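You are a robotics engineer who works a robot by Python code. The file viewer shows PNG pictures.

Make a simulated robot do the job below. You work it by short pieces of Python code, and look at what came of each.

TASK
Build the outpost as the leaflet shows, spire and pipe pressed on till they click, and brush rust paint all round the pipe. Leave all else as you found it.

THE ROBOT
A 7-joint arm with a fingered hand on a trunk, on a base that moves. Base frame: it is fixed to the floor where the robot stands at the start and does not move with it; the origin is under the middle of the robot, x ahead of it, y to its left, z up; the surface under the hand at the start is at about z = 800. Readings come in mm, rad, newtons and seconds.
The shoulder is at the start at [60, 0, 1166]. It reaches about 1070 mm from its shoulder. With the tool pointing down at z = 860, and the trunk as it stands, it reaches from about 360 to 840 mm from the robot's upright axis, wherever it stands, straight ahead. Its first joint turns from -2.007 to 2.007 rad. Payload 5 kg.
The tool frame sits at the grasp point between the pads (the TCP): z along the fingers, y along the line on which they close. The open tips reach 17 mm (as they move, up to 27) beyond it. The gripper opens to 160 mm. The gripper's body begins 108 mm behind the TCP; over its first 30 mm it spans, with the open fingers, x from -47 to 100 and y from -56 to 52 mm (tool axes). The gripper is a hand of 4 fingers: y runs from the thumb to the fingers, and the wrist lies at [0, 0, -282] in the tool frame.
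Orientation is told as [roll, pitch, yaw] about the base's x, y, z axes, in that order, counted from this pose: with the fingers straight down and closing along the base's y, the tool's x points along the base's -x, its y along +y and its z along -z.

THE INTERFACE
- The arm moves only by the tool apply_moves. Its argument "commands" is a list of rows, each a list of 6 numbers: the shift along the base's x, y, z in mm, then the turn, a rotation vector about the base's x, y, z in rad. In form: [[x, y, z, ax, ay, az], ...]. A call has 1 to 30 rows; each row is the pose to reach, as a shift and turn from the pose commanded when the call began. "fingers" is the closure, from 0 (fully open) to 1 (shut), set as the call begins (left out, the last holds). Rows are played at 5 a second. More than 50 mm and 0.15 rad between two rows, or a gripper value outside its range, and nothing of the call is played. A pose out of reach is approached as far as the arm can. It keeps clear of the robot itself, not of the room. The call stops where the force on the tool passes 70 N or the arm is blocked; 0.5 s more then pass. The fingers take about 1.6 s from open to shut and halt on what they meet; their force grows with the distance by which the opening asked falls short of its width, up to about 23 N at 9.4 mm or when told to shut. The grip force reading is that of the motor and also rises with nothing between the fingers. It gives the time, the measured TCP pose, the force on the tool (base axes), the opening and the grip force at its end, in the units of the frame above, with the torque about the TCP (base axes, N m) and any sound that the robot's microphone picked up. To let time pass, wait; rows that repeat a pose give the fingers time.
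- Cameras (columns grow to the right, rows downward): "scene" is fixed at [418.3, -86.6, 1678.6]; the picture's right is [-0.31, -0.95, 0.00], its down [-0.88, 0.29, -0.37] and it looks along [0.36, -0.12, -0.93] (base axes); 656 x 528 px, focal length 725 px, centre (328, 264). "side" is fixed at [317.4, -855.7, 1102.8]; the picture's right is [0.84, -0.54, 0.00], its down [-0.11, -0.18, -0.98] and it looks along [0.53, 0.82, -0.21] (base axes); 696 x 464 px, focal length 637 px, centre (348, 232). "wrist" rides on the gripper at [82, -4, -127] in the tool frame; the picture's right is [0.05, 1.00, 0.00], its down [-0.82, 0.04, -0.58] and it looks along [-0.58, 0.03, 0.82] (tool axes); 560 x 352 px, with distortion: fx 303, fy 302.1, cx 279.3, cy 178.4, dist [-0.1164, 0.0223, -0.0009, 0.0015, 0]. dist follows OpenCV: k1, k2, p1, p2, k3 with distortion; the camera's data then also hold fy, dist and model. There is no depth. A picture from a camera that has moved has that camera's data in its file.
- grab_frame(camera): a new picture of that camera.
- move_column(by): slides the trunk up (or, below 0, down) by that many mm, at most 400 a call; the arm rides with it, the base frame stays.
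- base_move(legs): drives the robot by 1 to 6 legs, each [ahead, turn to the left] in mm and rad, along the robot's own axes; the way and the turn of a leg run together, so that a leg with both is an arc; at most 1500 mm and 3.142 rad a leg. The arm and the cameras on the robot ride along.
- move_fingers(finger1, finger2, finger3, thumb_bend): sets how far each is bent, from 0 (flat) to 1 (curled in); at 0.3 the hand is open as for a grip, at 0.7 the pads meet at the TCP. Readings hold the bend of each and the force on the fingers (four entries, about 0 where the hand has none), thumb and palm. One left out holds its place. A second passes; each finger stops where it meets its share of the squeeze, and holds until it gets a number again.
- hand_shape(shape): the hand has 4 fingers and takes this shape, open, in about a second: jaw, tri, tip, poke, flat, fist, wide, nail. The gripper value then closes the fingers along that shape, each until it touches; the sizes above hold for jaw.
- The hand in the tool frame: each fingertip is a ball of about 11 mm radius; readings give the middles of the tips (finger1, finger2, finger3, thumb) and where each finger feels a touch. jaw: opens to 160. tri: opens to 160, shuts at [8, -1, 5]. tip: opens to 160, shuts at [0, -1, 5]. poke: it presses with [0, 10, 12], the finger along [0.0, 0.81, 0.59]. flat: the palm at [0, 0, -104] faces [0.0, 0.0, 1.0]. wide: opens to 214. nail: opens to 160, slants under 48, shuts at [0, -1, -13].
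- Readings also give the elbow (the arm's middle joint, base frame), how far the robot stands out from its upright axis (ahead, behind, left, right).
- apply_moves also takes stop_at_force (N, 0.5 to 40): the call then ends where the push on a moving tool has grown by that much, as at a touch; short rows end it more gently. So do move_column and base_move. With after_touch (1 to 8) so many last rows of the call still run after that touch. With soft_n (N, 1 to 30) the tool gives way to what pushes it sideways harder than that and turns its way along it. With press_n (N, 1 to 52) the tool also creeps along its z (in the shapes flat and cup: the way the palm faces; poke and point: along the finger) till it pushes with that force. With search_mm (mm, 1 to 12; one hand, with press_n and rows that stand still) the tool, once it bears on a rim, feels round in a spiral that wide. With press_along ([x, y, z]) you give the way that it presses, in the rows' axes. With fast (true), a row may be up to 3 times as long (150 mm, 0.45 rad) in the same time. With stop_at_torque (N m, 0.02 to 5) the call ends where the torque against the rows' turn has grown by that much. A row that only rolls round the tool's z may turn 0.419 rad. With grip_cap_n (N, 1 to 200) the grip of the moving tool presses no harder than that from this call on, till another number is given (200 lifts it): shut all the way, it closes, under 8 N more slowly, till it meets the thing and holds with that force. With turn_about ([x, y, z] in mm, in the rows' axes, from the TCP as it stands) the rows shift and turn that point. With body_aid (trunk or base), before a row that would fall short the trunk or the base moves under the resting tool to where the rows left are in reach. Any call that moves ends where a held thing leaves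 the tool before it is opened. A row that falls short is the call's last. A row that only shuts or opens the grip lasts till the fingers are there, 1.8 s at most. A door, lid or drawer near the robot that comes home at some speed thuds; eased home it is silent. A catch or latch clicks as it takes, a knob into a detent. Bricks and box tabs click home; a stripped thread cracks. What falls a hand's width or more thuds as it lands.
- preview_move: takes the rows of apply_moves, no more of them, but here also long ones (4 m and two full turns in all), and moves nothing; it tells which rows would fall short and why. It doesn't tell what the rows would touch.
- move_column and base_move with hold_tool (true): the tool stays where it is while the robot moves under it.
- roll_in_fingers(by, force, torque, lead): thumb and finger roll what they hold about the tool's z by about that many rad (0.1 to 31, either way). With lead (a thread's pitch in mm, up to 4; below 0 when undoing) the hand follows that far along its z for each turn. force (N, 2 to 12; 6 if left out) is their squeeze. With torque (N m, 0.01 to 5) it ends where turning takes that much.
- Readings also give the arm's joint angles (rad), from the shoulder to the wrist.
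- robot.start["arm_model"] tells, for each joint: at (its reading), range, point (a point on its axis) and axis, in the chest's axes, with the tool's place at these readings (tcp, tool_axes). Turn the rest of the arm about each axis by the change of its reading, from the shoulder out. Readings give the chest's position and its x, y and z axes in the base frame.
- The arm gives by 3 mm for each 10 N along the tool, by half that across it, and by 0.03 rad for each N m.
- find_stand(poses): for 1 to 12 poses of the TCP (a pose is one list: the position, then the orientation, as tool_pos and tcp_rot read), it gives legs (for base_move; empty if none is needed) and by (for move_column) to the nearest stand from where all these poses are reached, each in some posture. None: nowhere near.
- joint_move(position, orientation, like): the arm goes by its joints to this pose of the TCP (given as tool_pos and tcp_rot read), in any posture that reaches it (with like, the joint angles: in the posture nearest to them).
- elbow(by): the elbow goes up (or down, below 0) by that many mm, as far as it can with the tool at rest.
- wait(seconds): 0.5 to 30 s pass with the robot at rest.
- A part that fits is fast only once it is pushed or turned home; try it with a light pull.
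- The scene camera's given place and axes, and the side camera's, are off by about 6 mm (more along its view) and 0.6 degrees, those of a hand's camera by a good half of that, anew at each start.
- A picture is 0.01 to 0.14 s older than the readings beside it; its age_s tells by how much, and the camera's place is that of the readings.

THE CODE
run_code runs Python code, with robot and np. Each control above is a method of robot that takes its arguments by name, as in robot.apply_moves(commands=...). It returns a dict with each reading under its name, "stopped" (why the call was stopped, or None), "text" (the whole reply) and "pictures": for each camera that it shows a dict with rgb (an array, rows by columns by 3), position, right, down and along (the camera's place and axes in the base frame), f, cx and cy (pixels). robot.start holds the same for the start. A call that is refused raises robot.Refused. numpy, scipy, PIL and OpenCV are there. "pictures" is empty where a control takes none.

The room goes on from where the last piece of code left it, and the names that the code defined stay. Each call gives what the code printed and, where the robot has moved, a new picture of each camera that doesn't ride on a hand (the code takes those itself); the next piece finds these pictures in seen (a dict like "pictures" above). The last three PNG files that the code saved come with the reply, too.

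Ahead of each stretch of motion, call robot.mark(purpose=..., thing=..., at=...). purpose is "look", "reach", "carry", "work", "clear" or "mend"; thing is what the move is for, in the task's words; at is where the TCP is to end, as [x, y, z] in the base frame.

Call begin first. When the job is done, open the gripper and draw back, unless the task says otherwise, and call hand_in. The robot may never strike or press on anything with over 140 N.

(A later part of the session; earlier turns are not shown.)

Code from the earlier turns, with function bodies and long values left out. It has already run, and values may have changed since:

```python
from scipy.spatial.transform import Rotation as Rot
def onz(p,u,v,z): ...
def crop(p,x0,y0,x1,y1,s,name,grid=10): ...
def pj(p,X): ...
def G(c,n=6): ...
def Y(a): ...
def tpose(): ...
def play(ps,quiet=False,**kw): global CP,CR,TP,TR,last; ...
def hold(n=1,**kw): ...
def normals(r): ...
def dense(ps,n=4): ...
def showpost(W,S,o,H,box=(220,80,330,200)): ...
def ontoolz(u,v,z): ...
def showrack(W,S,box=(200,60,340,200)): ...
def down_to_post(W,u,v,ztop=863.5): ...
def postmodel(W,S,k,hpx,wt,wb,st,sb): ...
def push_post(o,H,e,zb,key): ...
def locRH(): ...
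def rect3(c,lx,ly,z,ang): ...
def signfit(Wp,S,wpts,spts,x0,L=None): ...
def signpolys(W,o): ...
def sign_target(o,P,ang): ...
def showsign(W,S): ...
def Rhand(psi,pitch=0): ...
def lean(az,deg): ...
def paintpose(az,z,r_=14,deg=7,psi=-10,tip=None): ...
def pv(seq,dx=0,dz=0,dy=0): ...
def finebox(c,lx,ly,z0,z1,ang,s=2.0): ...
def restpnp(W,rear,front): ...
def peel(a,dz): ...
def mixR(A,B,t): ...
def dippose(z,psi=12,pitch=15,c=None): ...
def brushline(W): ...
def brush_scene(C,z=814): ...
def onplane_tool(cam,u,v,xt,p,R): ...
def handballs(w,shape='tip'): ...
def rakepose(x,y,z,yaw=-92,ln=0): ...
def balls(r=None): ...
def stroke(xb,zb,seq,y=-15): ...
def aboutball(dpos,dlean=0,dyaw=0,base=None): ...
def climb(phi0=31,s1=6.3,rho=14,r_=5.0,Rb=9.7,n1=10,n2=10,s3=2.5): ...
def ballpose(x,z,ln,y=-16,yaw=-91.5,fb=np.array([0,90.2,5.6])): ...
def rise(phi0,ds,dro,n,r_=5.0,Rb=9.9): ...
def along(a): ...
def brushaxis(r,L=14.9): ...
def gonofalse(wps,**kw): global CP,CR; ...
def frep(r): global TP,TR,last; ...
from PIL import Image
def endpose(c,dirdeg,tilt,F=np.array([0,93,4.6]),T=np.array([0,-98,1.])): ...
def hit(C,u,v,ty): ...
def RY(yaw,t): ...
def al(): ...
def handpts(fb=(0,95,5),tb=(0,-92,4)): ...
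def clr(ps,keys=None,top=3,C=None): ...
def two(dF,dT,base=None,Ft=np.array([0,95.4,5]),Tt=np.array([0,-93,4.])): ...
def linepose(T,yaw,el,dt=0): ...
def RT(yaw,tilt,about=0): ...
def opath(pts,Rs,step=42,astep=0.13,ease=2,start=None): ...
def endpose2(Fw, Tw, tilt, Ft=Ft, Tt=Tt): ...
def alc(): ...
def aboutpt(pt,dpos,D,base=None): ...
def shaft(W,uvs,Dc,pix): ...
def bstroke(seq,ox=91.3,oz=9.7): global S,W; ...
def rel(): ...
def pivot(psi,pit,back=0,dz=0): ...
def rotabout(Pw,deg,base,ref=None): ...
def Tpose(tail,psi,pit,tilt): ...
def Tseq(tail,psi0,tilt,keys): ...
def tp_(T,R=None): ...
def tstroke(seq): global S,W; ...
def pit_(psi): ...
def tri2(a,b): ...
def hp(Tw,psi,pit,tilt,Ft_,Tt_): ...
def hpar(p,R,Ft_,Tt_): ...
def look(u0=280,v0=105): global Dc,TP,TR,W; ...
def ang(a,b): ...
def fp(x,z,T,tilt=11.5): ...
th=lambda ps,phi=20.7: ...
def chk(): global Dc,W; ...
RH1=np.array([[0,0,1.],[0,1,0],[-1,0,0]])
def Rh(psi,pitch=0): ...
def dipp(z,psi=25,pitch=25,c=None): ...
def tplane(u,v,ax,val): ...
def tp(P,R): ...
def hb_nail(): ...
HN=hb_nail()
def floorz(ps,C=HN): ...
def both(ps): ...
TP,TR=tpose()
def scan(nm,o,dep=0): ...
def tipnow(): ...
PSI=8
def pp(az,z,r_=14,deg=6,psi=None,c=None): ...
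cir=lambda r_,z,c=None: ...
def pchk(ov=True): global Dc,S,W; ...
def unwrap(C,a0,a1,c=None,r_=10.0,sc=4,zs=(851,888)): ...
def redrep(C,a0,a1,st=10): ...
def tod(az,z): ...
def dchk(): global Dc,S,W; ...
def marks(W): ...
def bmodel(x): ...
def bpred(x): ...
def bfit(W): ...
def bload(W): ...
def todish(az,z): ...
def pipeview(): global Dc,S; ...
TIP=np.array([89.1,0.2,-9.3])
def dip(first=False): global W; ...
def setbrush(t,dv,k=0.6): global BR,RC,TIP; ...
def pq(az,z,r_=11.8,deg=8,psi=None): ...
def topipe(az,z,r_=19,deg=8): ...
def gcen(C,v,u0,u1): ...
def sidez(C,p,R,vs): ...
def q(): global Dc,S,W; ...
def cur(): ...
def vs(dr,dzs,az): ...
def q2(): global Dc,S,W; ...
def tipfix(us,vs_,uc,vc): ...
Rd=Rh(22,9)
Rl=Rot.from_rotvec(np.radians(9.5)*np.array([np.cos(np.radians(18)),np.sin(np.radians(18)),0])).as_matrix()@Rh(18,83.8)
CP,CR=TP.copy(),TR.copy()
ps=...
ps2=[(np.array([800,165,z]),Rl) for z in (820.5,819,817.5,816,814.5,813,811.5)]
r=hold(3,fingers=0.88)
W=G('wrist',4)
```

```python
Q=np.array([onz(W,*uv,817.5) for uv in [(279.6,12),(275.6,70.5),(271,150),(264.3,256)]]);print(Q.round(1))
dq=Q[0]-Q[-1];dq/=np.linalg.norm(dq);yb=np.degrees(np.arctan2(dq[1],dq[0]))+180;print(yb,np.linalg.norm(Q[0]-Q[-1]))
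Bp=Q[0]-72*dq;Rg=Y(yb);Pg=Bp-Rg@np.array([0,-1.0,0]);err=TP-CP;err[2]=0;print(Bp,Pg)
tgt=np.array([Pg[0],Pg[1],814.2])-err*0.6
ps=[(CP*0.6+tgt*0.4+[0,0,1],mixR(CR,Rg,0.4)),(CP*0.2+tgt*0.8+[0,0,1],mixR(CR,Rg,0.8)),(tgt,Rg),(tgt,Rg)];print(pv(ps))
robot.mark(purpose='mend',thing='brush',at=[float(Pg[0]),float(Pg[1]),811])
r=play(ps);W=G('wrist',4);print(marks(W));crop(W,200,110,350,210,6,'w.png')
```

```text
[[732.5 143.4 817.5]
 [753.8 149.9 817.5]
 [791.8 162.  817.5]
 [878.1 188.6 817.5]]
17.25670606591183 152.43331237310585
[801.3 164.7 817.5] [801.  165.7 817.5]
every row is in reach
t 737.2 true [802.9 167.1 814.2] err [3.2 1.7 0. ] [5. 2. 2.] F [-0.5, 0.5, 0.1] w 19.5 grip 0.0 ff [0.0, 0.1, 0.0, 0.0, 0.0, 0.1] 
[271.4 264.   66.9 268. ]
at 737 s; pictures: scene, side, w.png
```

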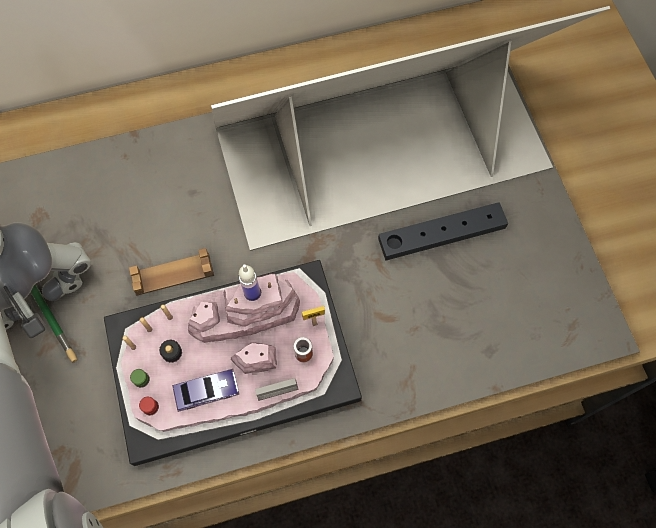

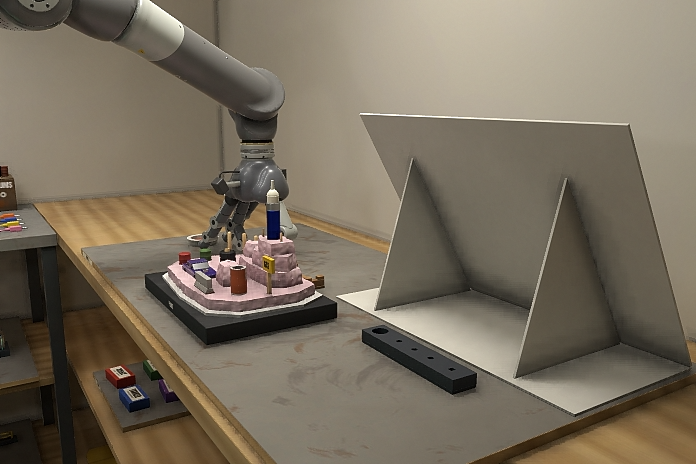

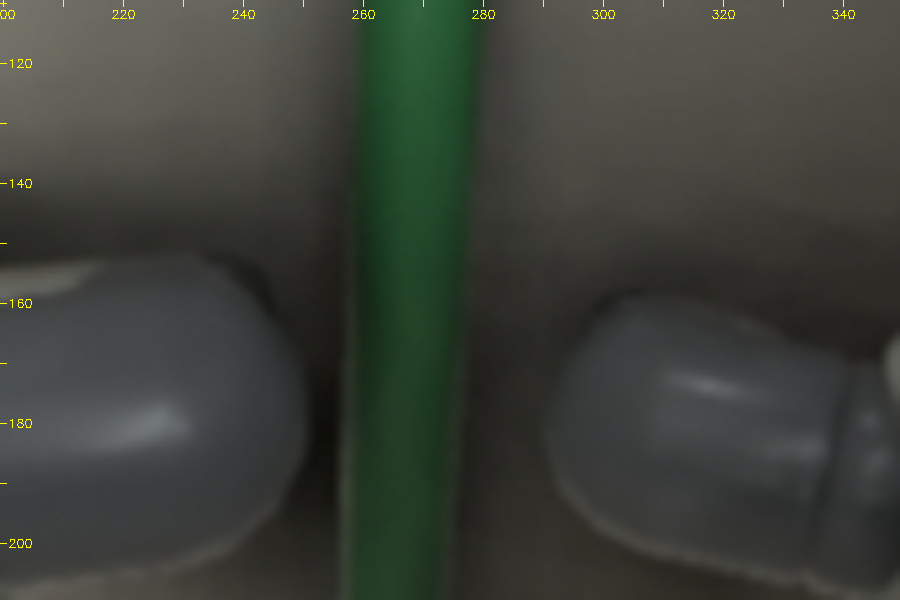

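```python
r=hold(5,press_n=3)
r=hold(7,press_n=3,fingers=1.0,grip_cap_n=5);print(r['fingertips']);normals(r)
ok=r['finger forces'][1]>2 and r['finger forces'][4]>2
if ok:
    p0=CP.copy();r=play([(p0+[0,0,z],CR) for z in (5,13,21,27)]+[(p0+[0,0,28],CR)])
chk();print(marks(W));Wp2=W
```

```text
t 738.7 true [802.5 164.6 811.3] err [0. 0. 0.] [2. 1. 1.] F [0.4, -1.3, 2.7] w 19.6 grip 0.0 ff [0.0, 0.8, 0.1, 0.1, 2.4, 0.0] 
   >> mean force: [-0.32, -0.13, 1.25]
   >> touch: [-, [1.0, 19.5, -1.3], -, [-0.4, -22.0, -1.7]]
t 740.6 true [803.  168.6 812.7] err [0. 0. 0.] [25.  4.  2.] F [-0.2, 1.7, 5.5] w 2.3 grip 5.3 ff [2.5, 3.3, 3.2, 0.0, 3.6, 0.0] 
   >> mean force: [-0.23, 0.69, 4.34]
   >> touch: [[29.6, 113.8, 2.7], [0.7, 2.1, -6.0], [-30.2, 112.6, 3.2], [-1.3, -6.4, -6.1]]
[[30.5, 114.8, -5.9], [-0.4, 9.8, -12.0], [-30.2, 113.3, -4.8], [0.1, -14.9, -13.8]]
n [ 0.1 -0.1 -1. ] len 8.7 az -23 el -82
n [ 0.1 -0.8 -0.6] len 9.8 az -81 el -39
n [ 0.  -0.1 -1. ] len 8.0 az -70 el -86
n [-0.1  0.8 -0.7] len 11.6 az 98 el -40
t 741.9 true [803.7 165.  838.1] err [ 0.7 -3.6 -2.6] [ 4. -0.  3.] F [-0.7, 0.2, 0.6] w 1.8 grip 5.1 ff [0.0, 4.0, 0.1, 0.1, 4.1, 0.1] 
   >> touch: [-, [-0.3, 1.6, -5.0], -, [0.3, -5.9, -6.0]]
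[[29.2, 102.1, 0.5], [-0.4, 9.8, -12.0], [-30.0, 100.3, 1.9], [0.1, -14.9, -13.8]] ['bend: [0.21, 0.74, 0.23, 0.86]']
n [ 0.2 -0.7 -0.7] len 10.8 az -73 el -41
n [-0.2  0.7 -0.7] len 11.9 az 109 el -41
[272.4 264.9  67.1 269.5]
at 742 s; pictures: scene, side, d.png, w.png
```

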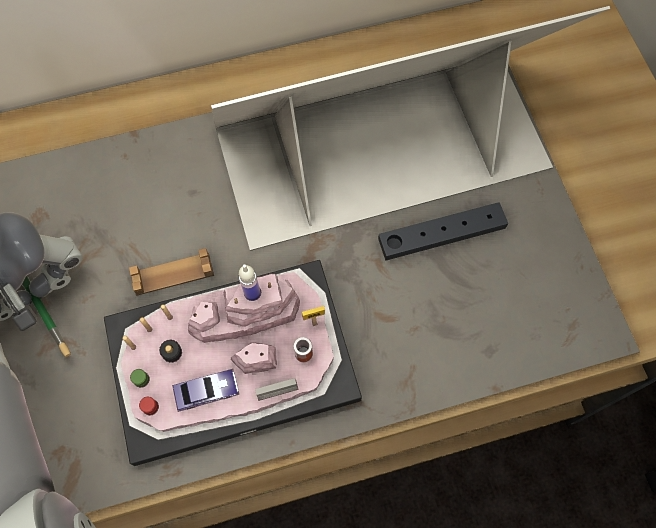

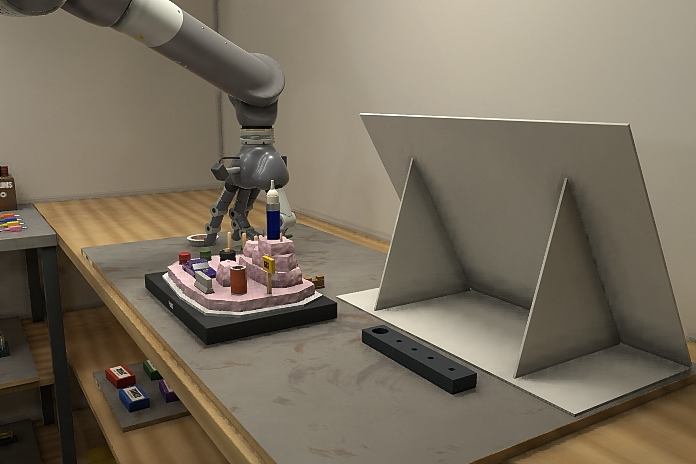

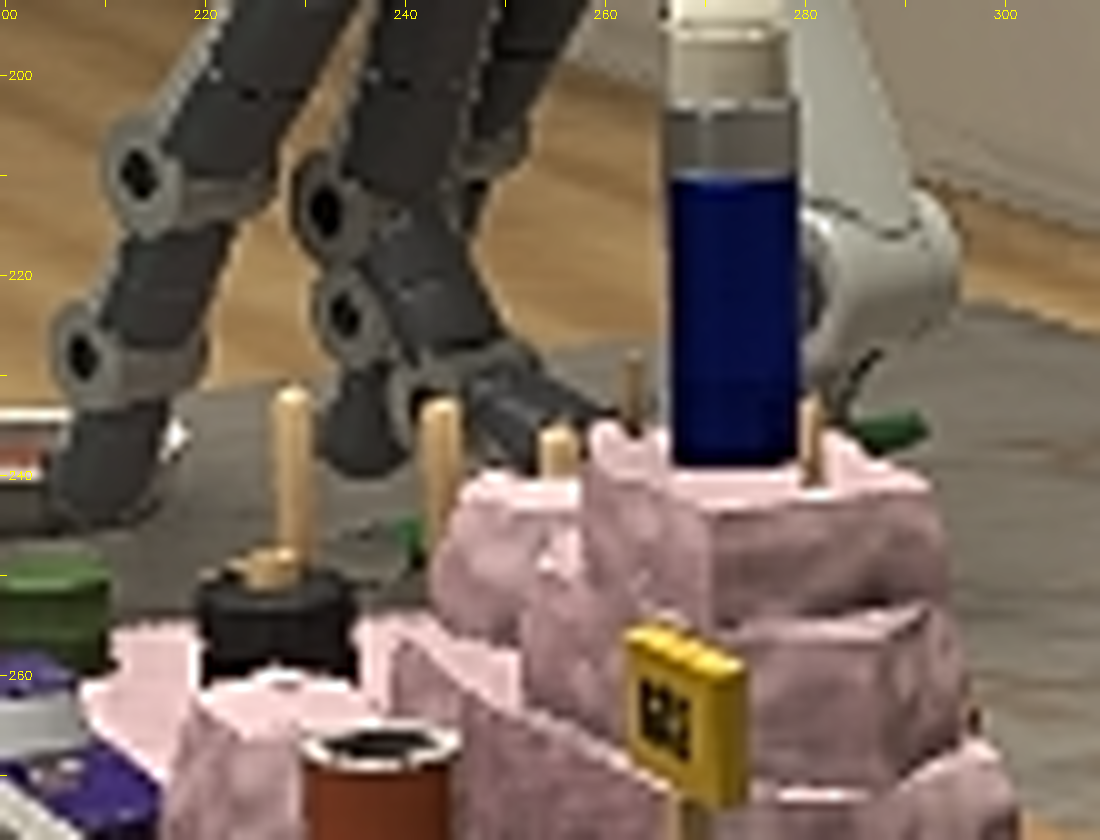

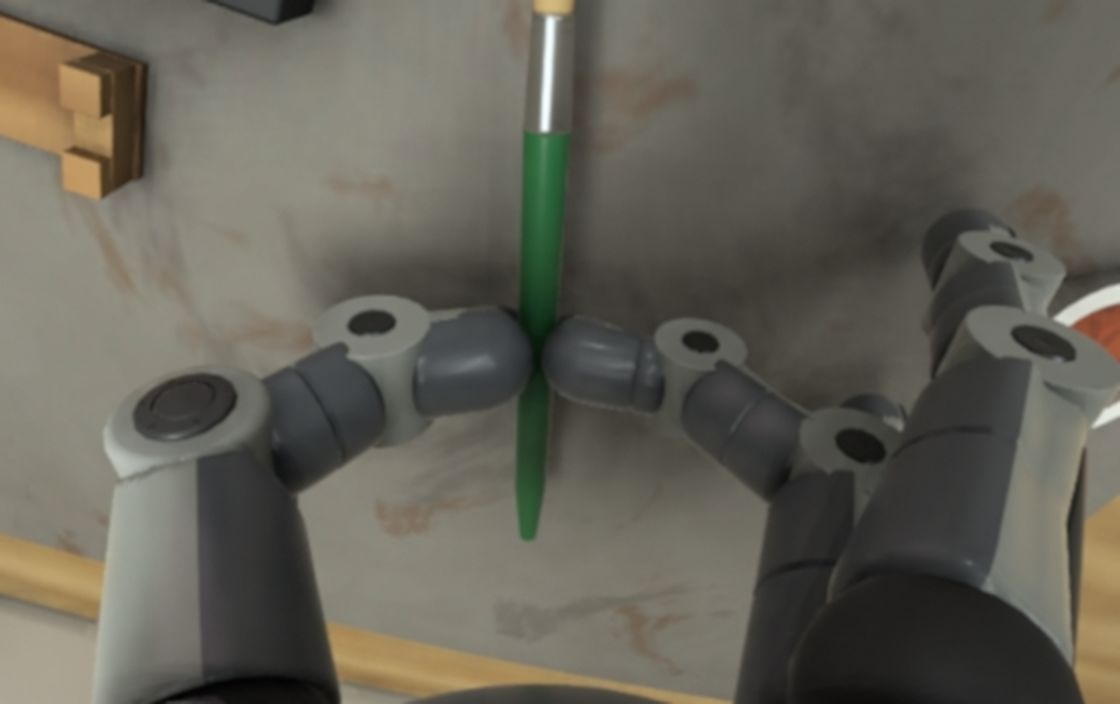

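```python
robot.mark(purpose='mend',thing='brush',at=[float(x) for x in CP])
r=robot.move_fingers(finger1=0.66,finger3=0.66);last=r;TP,TR=tpose();print(r['clock'],r['finger forces'],r['grip_force'],[l for l in r['text'].split('\n') if l.startswith(('shape','touch'))]);chk();print(marks(W))
```

```text
743.1 [0.0, 3.9, 0.0, 0.1, 4.0, 0.0] 3.3 ['shape: fingers', 'touch: [-, [-0.3, 2.4, -4.0], -, [0.3, -6.3, -5.4]]']
[[29.6, 90.0, 7.4], [-0.4, 9.8, -12.0], [-30.0, 88.6, 8.0], [0.1, -14.9, -13.8]] ['bend: [0.3, 0.74, 0.31, 0.86]']
n [ 0.2 -0.7 -0.7] len 10.9 az -73 el -47
n [-0.2  0.7 -0.7] len 12.0 az 109 el -44
[272.4 264.8  67.1 269.4]
at 743 s; pictures: scene, side, d.png, w.png
```

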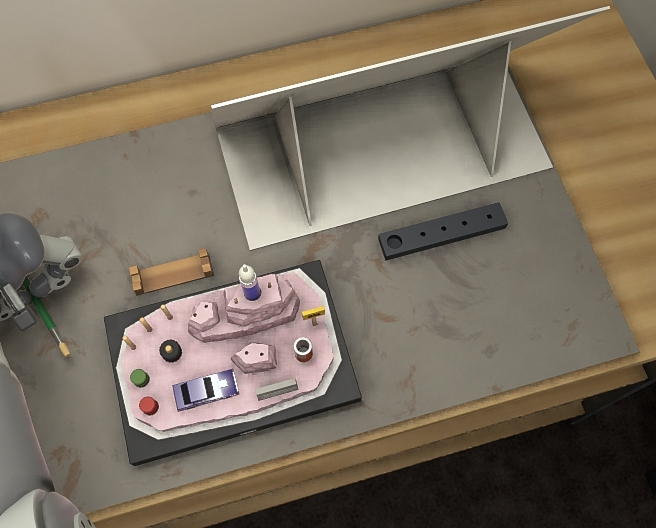

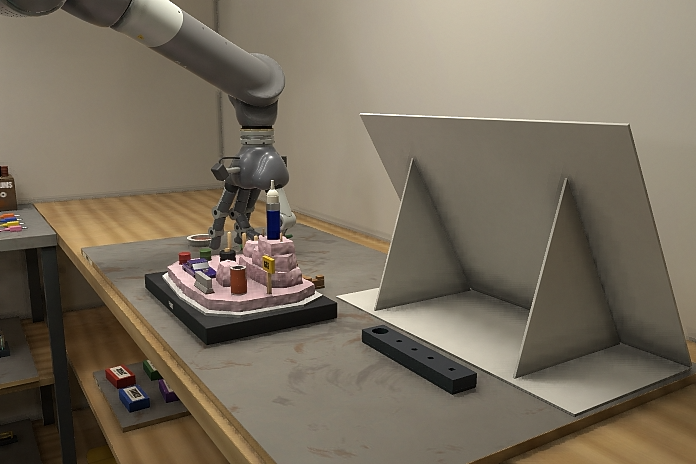

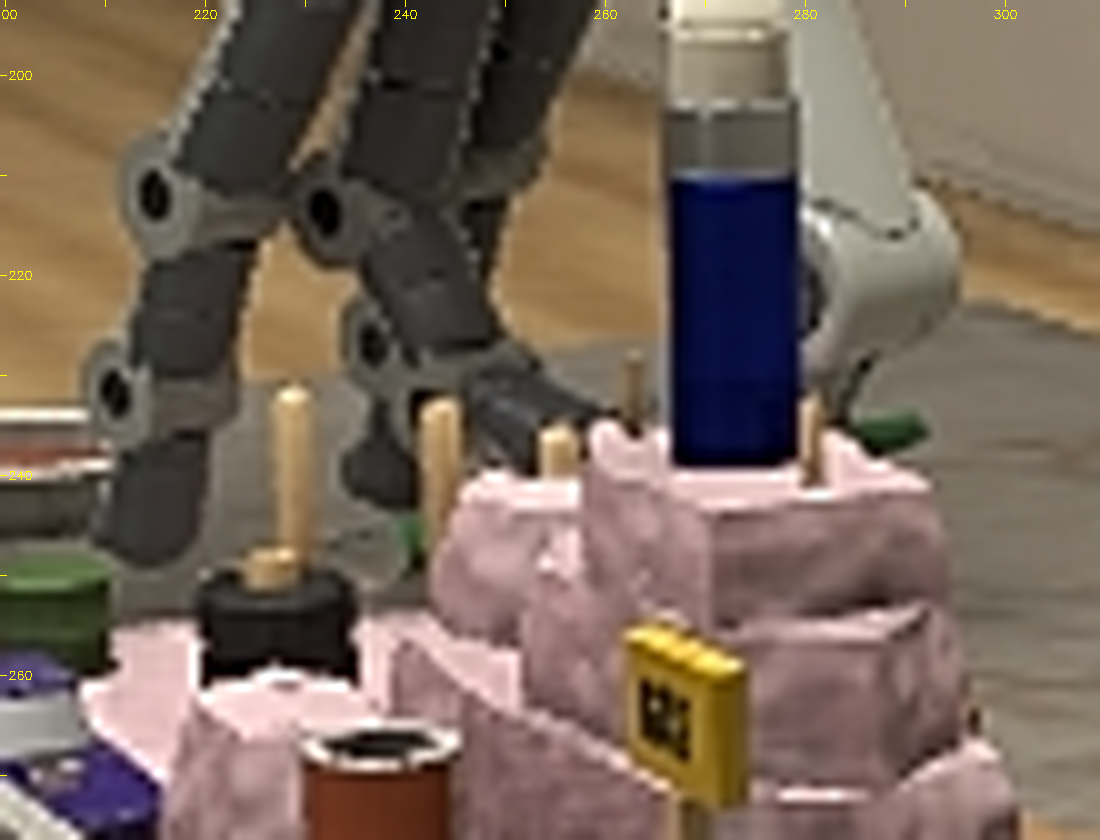

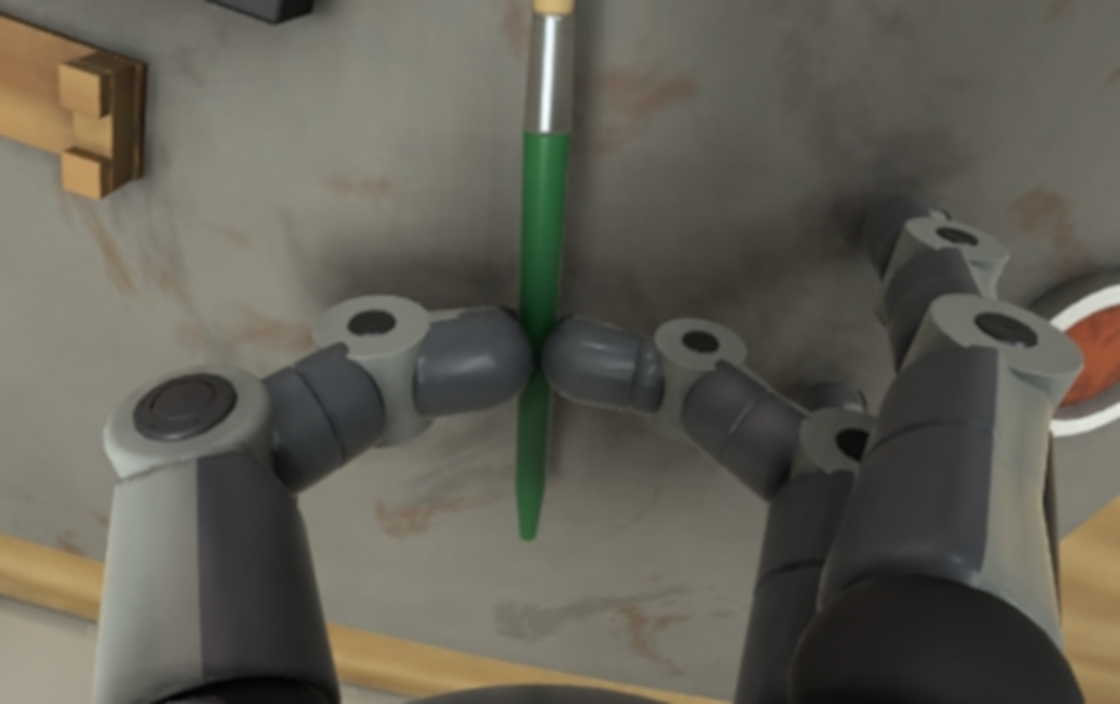

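```python
def wt(s):
    global last,TP,TR
    r=robot.wait(seconds=s);last=r;TP,TR=tpose();print(r['clock'],r['finger forces'],r['fingertips'],[l for l in r['text'].split('\n') if l.startswith(('bend','touch'))]);return r
prev=90
for i in range(5):
    r=wt(1.5);y=r['fingertips'][0][1]
    if y<24 or abs(y-prev)<2: break
    prev=y
chk();print(marks(W))
```

```text
744.6 [0.1, 4.0, 0.0, 0.0, 4.1, 0.0] [[30.4, 88.2, 7.7], [-0.4, 9.8, -12.0], [-30.8, 87.2, 8.3], [0.1, -14.9, -13.8]] ['bend: [0.31, 0.74, 0.31, 0.86]', 'touch: [-, [0.0, 2.0, -5.5], -, [-0.1, -6.0, -6.4]]']
[[30.4, 88.2, 7.7], [-0.4, 9.8, -12.0], [-30.8, 87.2, 8.3], [0.1, -14.9, -13.8]] ['bend: [0.31, 0.74, 0.31, 0.86]']
n [ 0.2 -0.7 -0.6] len 10.2 az -75 el -40
n [-0.2  0.7 -0.6] len 11.6 az 106 el -40
[272.4 264.9  67.1 269.4]
at 745 s; pictures: scene, side, d.png, w.png
```

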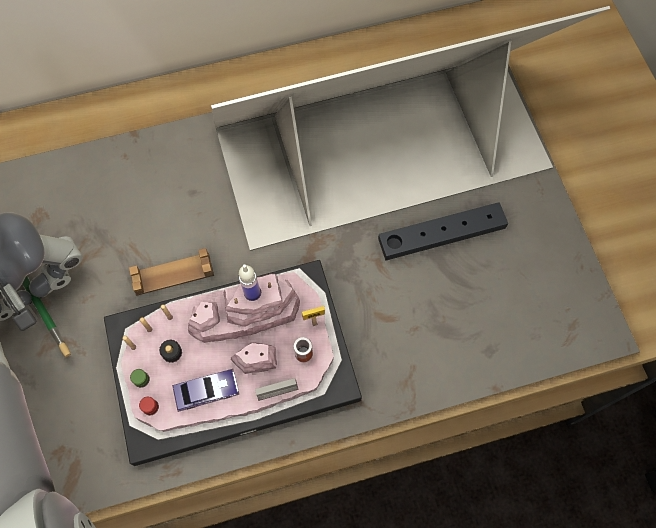

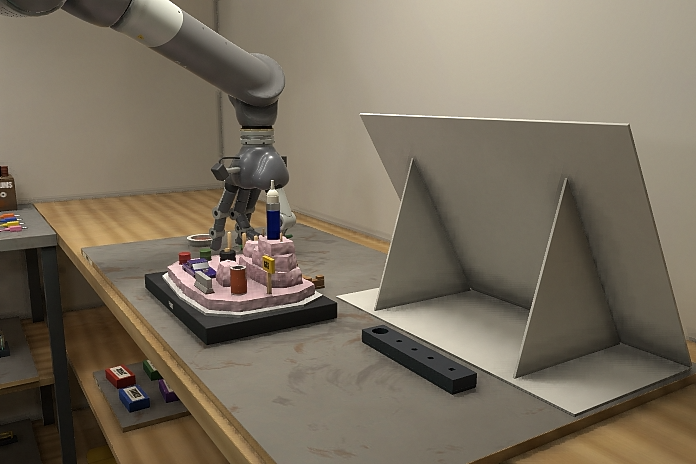

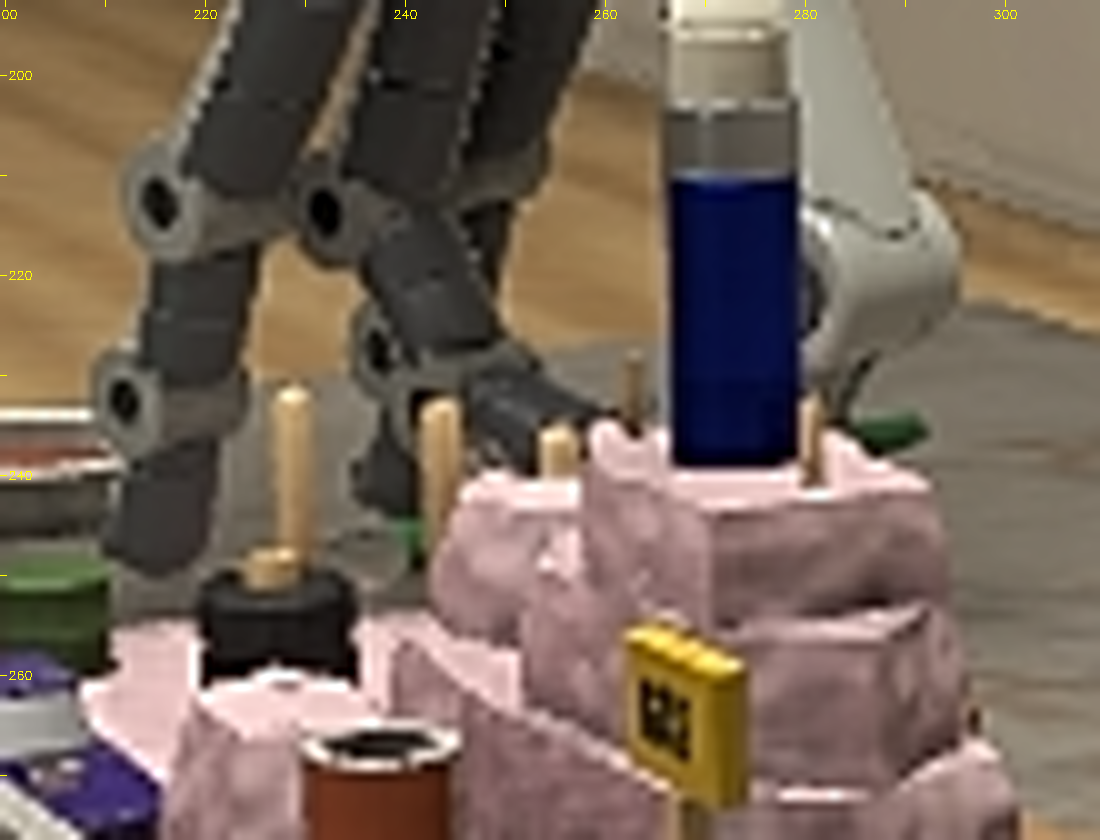

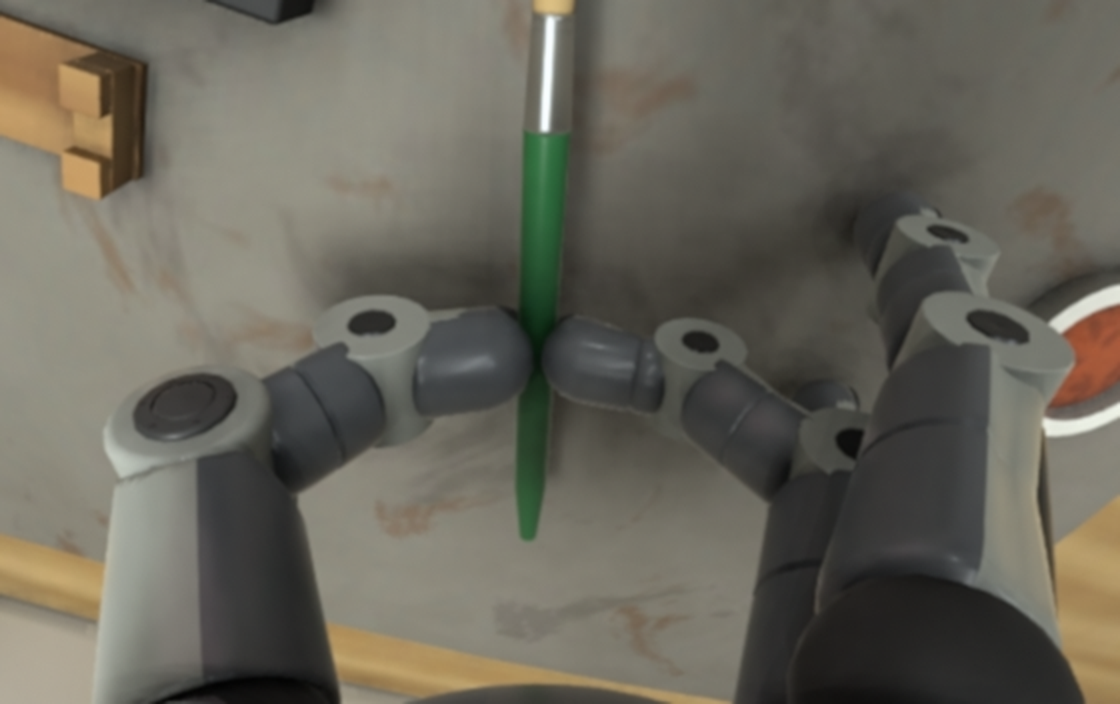

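```python
print(RH1, PSI, Rd)
W=G('wrist',6);Dc=G('side',6);S=G('scene',6)
Image.fromarray(W['rgb'].astype('u1')).resize((1120,704),Image.LANCZOS).save('w.png')
Image.fromarray(Dc['rgb'].astype('u1')).resize((1392,928),Image.LANCZOS).save('d.png')
Image.fromarray(S['rgb'].astype('u1')).resize((1312,1056),Image.LANCZOS).save('s.png')
print(marks(W))
```

```text
[[ 0.  0.  1.]
 [ 0.  1.  0.]
 [-1.  0.  0.]] 8 [[-0.1 -0.4  0.9]
 [-0.1  0.9  0.4]
 [-1.   0.  -0.2]]
[272.4 264.9  67.1 269.4]
at 745 s; pictures: w.png, d.png, s.png
```

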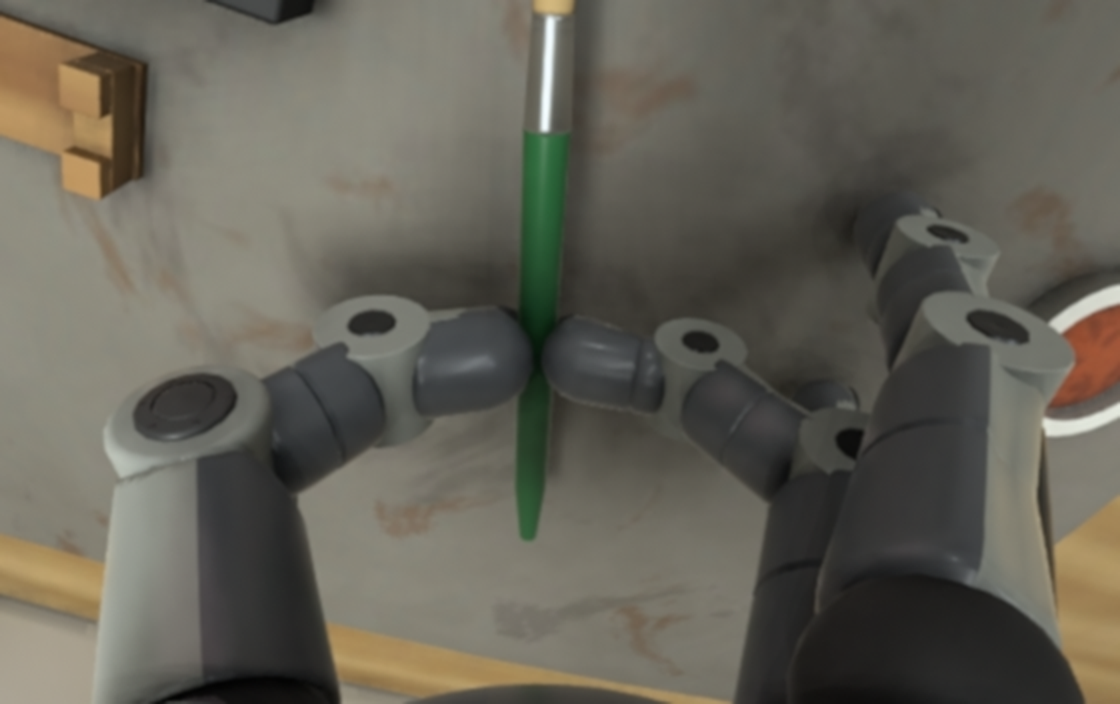

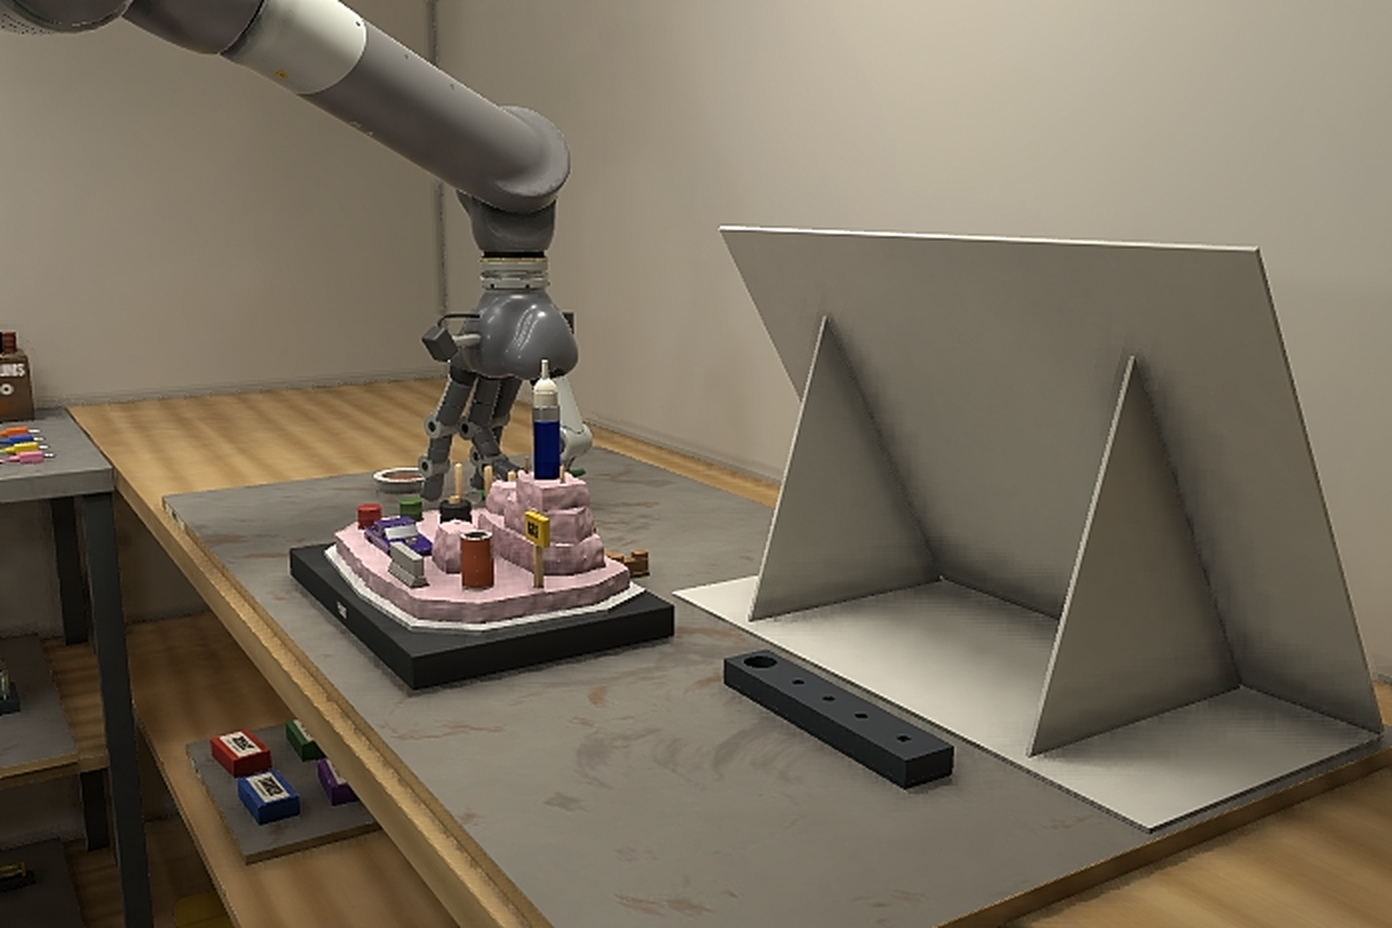

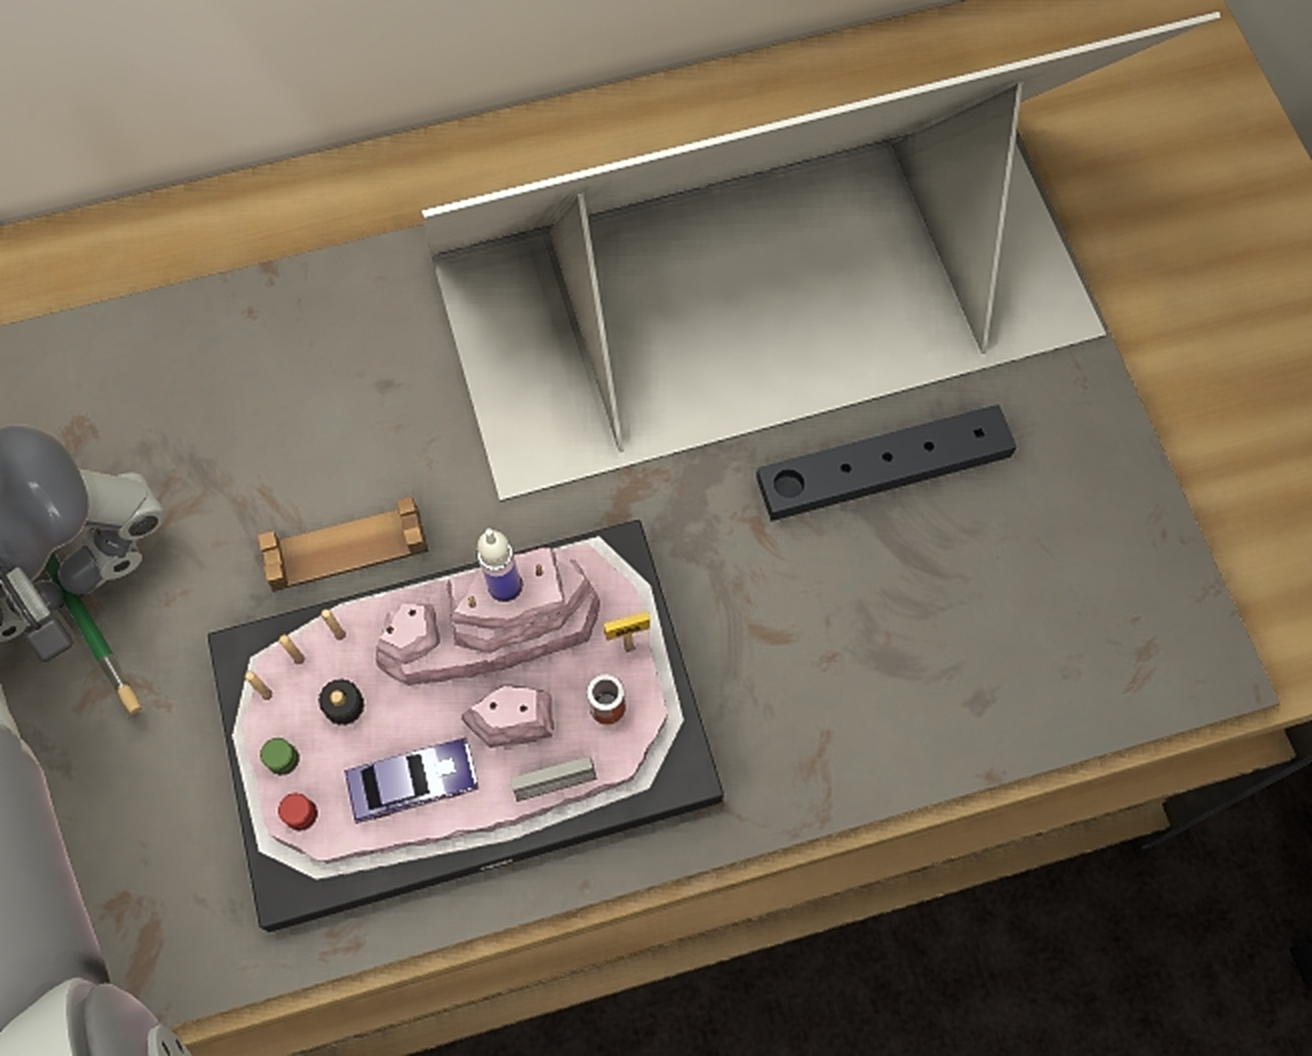

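```python
CP,CR=TP.copy(),TR.copy()
setbrush([89.5,-0.3,-5.3],np.array([1.,0,0]));OFF=np.array([0,0.8,2.7]);Rd=Rh(22,13)
print(len(HN[0]));print(np.c_[HN[0],HN[1]][HN[0][:,1]>60].round(0))
print(Rot.from_matrix(CR@Rh(17,90).T).as_rotvec())
w=[(CP+[0,0,14],CR),tp([722,165,882],Rh(18,76)),tp([735,235,885],Rh(20,46)),tp([752,310,868],Rh(21.5,20)),tp([759,335,850],Rd),tp([760,338,834],Rd)]
ps=opath([a[0] for a in w],[a[1] for a in w],step=34,astep=0.1,ease=2)
print(len(ps));both(ps);print(pv(ps))
for p,R in ps: print(p.round(0),(p+R@TIP).round(0))
```

```text
77
[[-30.  95.   4.  12.]
 [-30.  94.  -1.  12.]
 [-30.  93.  -6.  12.]
 [-30.  92. -10.  12.]
 [-30.  91. -15.  12.]
 [-30.  90. -20.  12.]
 [-30.  90. -20.  12.]
 [-30.  87. -27.  12.]
 [-30.  84. -34.  12.]
 [-30.  81. -42.  12.]
 [-30.  78. -49.  12.]
 [-30.  75. -56.  12.]
 [-30.  75. -56.  12.]
 [-30.  69. -66.  12.]
 [-30.  63. -77.  12.]
 [ 30.  95.   4.  12.]
 [ 30.  94.  -1.  12.]
 [ 30.  93.  -6.  12.]
 [ 30.  92. -10.  12.]
 [ 30.  91. -15.  12.]
 [ 30.  90. -20.  12.]
 [ 30.  90. -20.  12.]
 [ 30.  87. -27.  12.]
 [ 30.  84. -34.  12.]
 [ 30.  81. -42.  12.]
 [ 30.  78. -49.  12.]
 [ 30.  75. -56.  12.]
 [ 30.  75. -56.  12.]
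 [ 30.  69. -66.  12.]
 [ 30.  63. -77.  12.]]
[0. 0. 0.]
17
hand clear [('dish', 48.4), ('board', 68.9), ('rest', 76.0), ('foam', 78.6)]
brush clear [('dish', 29.2), ('board', 56.4), ('foam', 60.8), ('p1', 76.0)]
mat 21.7 21.9
every row is in reach
[804. 165. 849.] [718. 138. 854.]
[804. 169. 869.] [719. 142. 871.]
[805. 180. 885.] [720. 152. 879.]
[806. 191. 897.] [722. 164. 882.]
[805. 203. 909.] [723. 176. 885.]
[805. 215. 920.] [725. 188. 887.]
[803. 227. 929.] [728. 200. 889.]
[802. 239. 936.] [730. 214. 889.]
[800. 252. 942.] [733. 228. 887.]
[798. 265. 945.] [737. 242. 883.]
[795. 278. 947.] [740. 257. 879.]
[792. 292. 949.] [743. 273. 876.]
[788. 306. 950.] [747. 289. 872.]
[785. 321. 950.] [751. 307. 869.]
[783. 336. 946.] [756. 325. 861.]
[783. 346. 931.] [759. 337. 845.]
[783. 348. 920.] [760. 338. 834.]
at 745 s; pictures: scene, side
```

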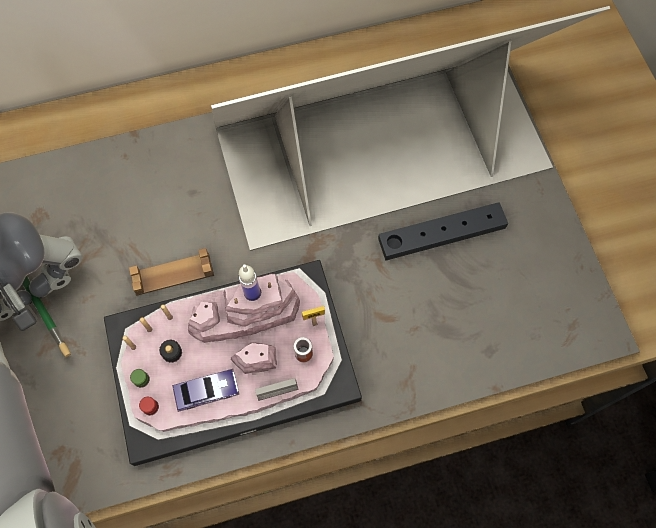

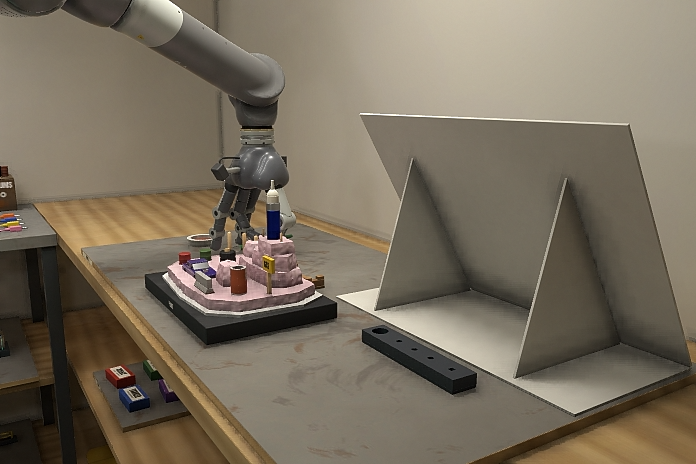

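```python
robot.mark(purpose='carry',thing='brush',at=[float(x) for x in ps[-1][0]])
r=play(ps+[ps[-1]]);print(tipnow(),r['fingertips'],[l for l in r['text'].split('\n') if l.startswith(('bend','touch'))])
W=G('wrist',6);print(marks(W));bfit(W);bload(W)
Image.fromarray(W['rgb'].astype('u1')).resize((1120,704),Image.LANCZOS).save('w.png')
Dc=G('side',6);q=pj(Dc,np.array([760,338,830.]))[0];u,v=int(q[0]),int(q[1]);crop(Dc,max(0,u-50),max(0,v-60),u+50,v+24,10,'d.png')
```

```text
t 748.6 true [783.2 348.6 920.3] err [-0.1  0.9  0.2] [ 2.  2. -7.] F [0.2, 0.2, 0.8] w 94.2 grip 3.0 ff [0.0, 3.0, 0.1, 0.0, 3.2, 0.0] 
   >> touch: [-, [-0.3, 3.0, -7.2], -, [-1.0, -5.9, -3.9]]
[759.6 339.3 834.3] [[30.4, 88.2, 7.7], [-0.2, 9.5, -12.4], [-30.8, 87.2, 8.3], [0.1, -14.9, -13.8]] ['bend: [0.31, 0.75, 0.31, 0.86]', 'touch: [-, [-0.3, 3.0, -7.2], -, [-1.0, -5.9, -3.9]]']
[271.2 263.7  67.8 270.2]
marks [271.2 263.7  67.8 270.2] slide 1.23 tip [89.2 -0.6 -4. ]
bristle [128. 105.  69.] R/G 1.214 u 275
at 749 s; pictures: scene, side, w.png, d.png
```

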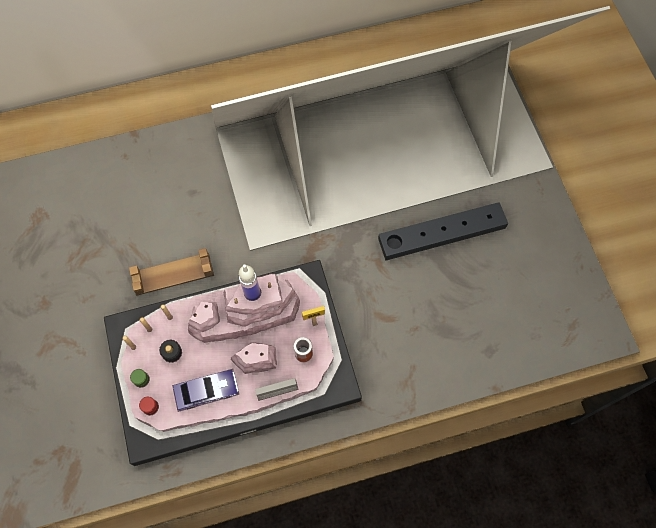

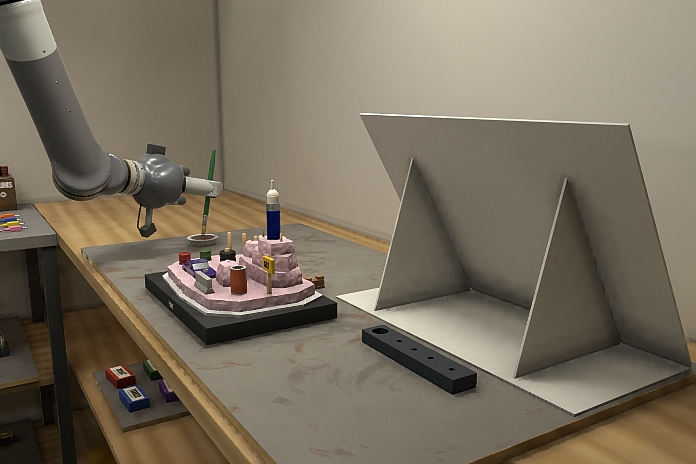

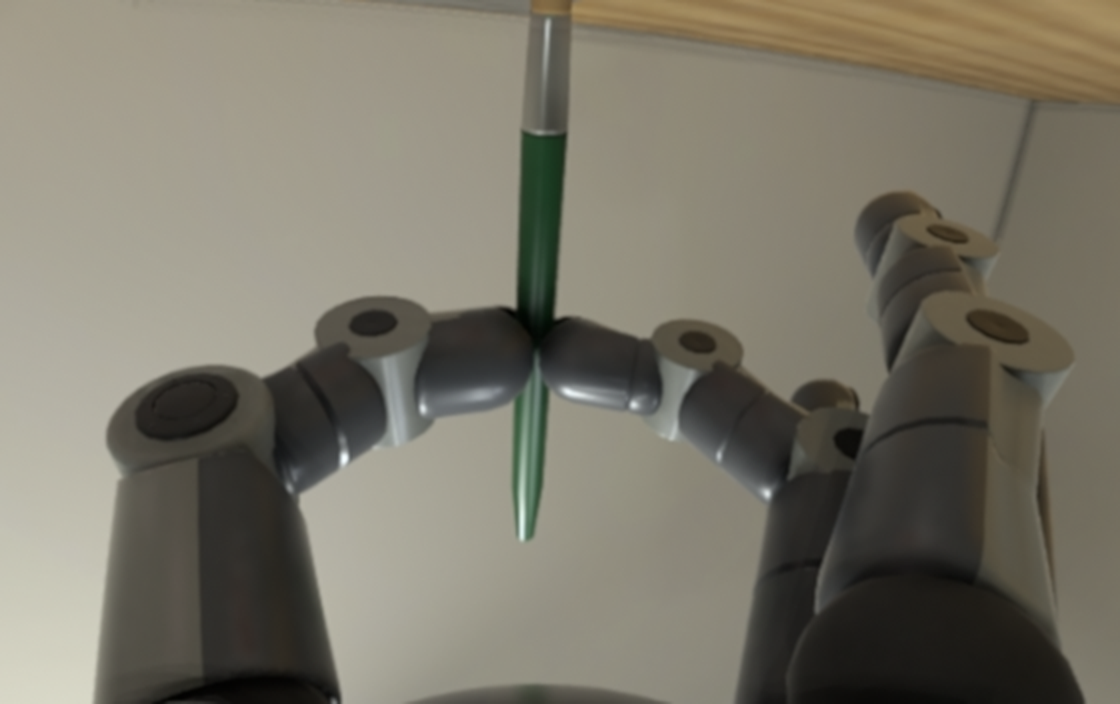

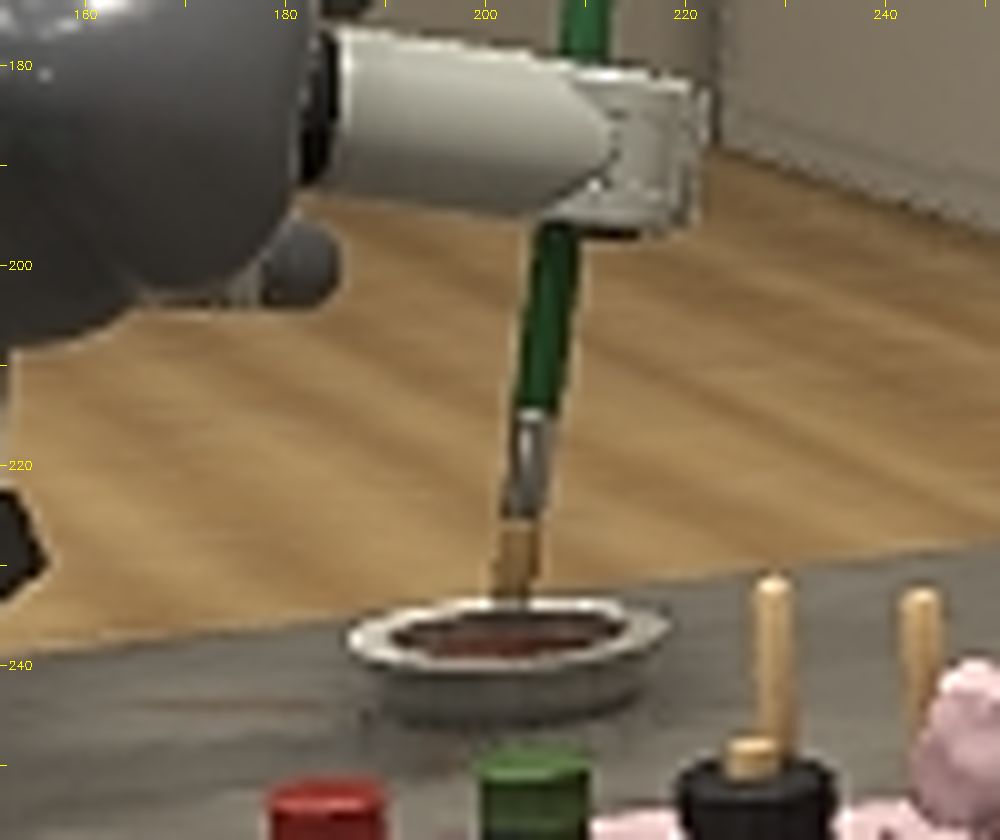

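```python
for k in range(2):
    r=wt(1.5)
W=G('wrist',6);print(marks(W))
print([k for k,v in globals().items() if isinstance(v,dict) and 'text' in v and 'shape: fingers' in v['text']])
```

```text
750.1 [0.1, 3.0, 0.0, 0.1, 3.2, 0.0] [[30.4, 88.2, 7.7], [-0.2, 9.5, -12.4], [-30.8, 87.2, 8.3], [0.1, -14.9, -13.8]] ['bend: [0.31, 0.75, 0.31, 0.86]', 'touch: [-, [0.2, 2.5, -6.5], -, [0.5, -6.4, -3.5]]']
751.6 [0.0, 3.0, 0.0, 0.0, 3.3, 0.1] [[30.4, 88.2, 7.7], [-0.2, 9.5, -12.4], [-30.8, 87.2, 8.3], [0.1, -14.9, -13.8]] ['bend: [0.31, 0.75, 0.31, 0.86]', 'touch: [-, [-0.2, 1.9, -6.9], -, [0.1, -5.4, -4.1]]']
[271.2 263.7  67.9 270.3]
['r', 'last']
at 752 s; pictures: scene, side
```

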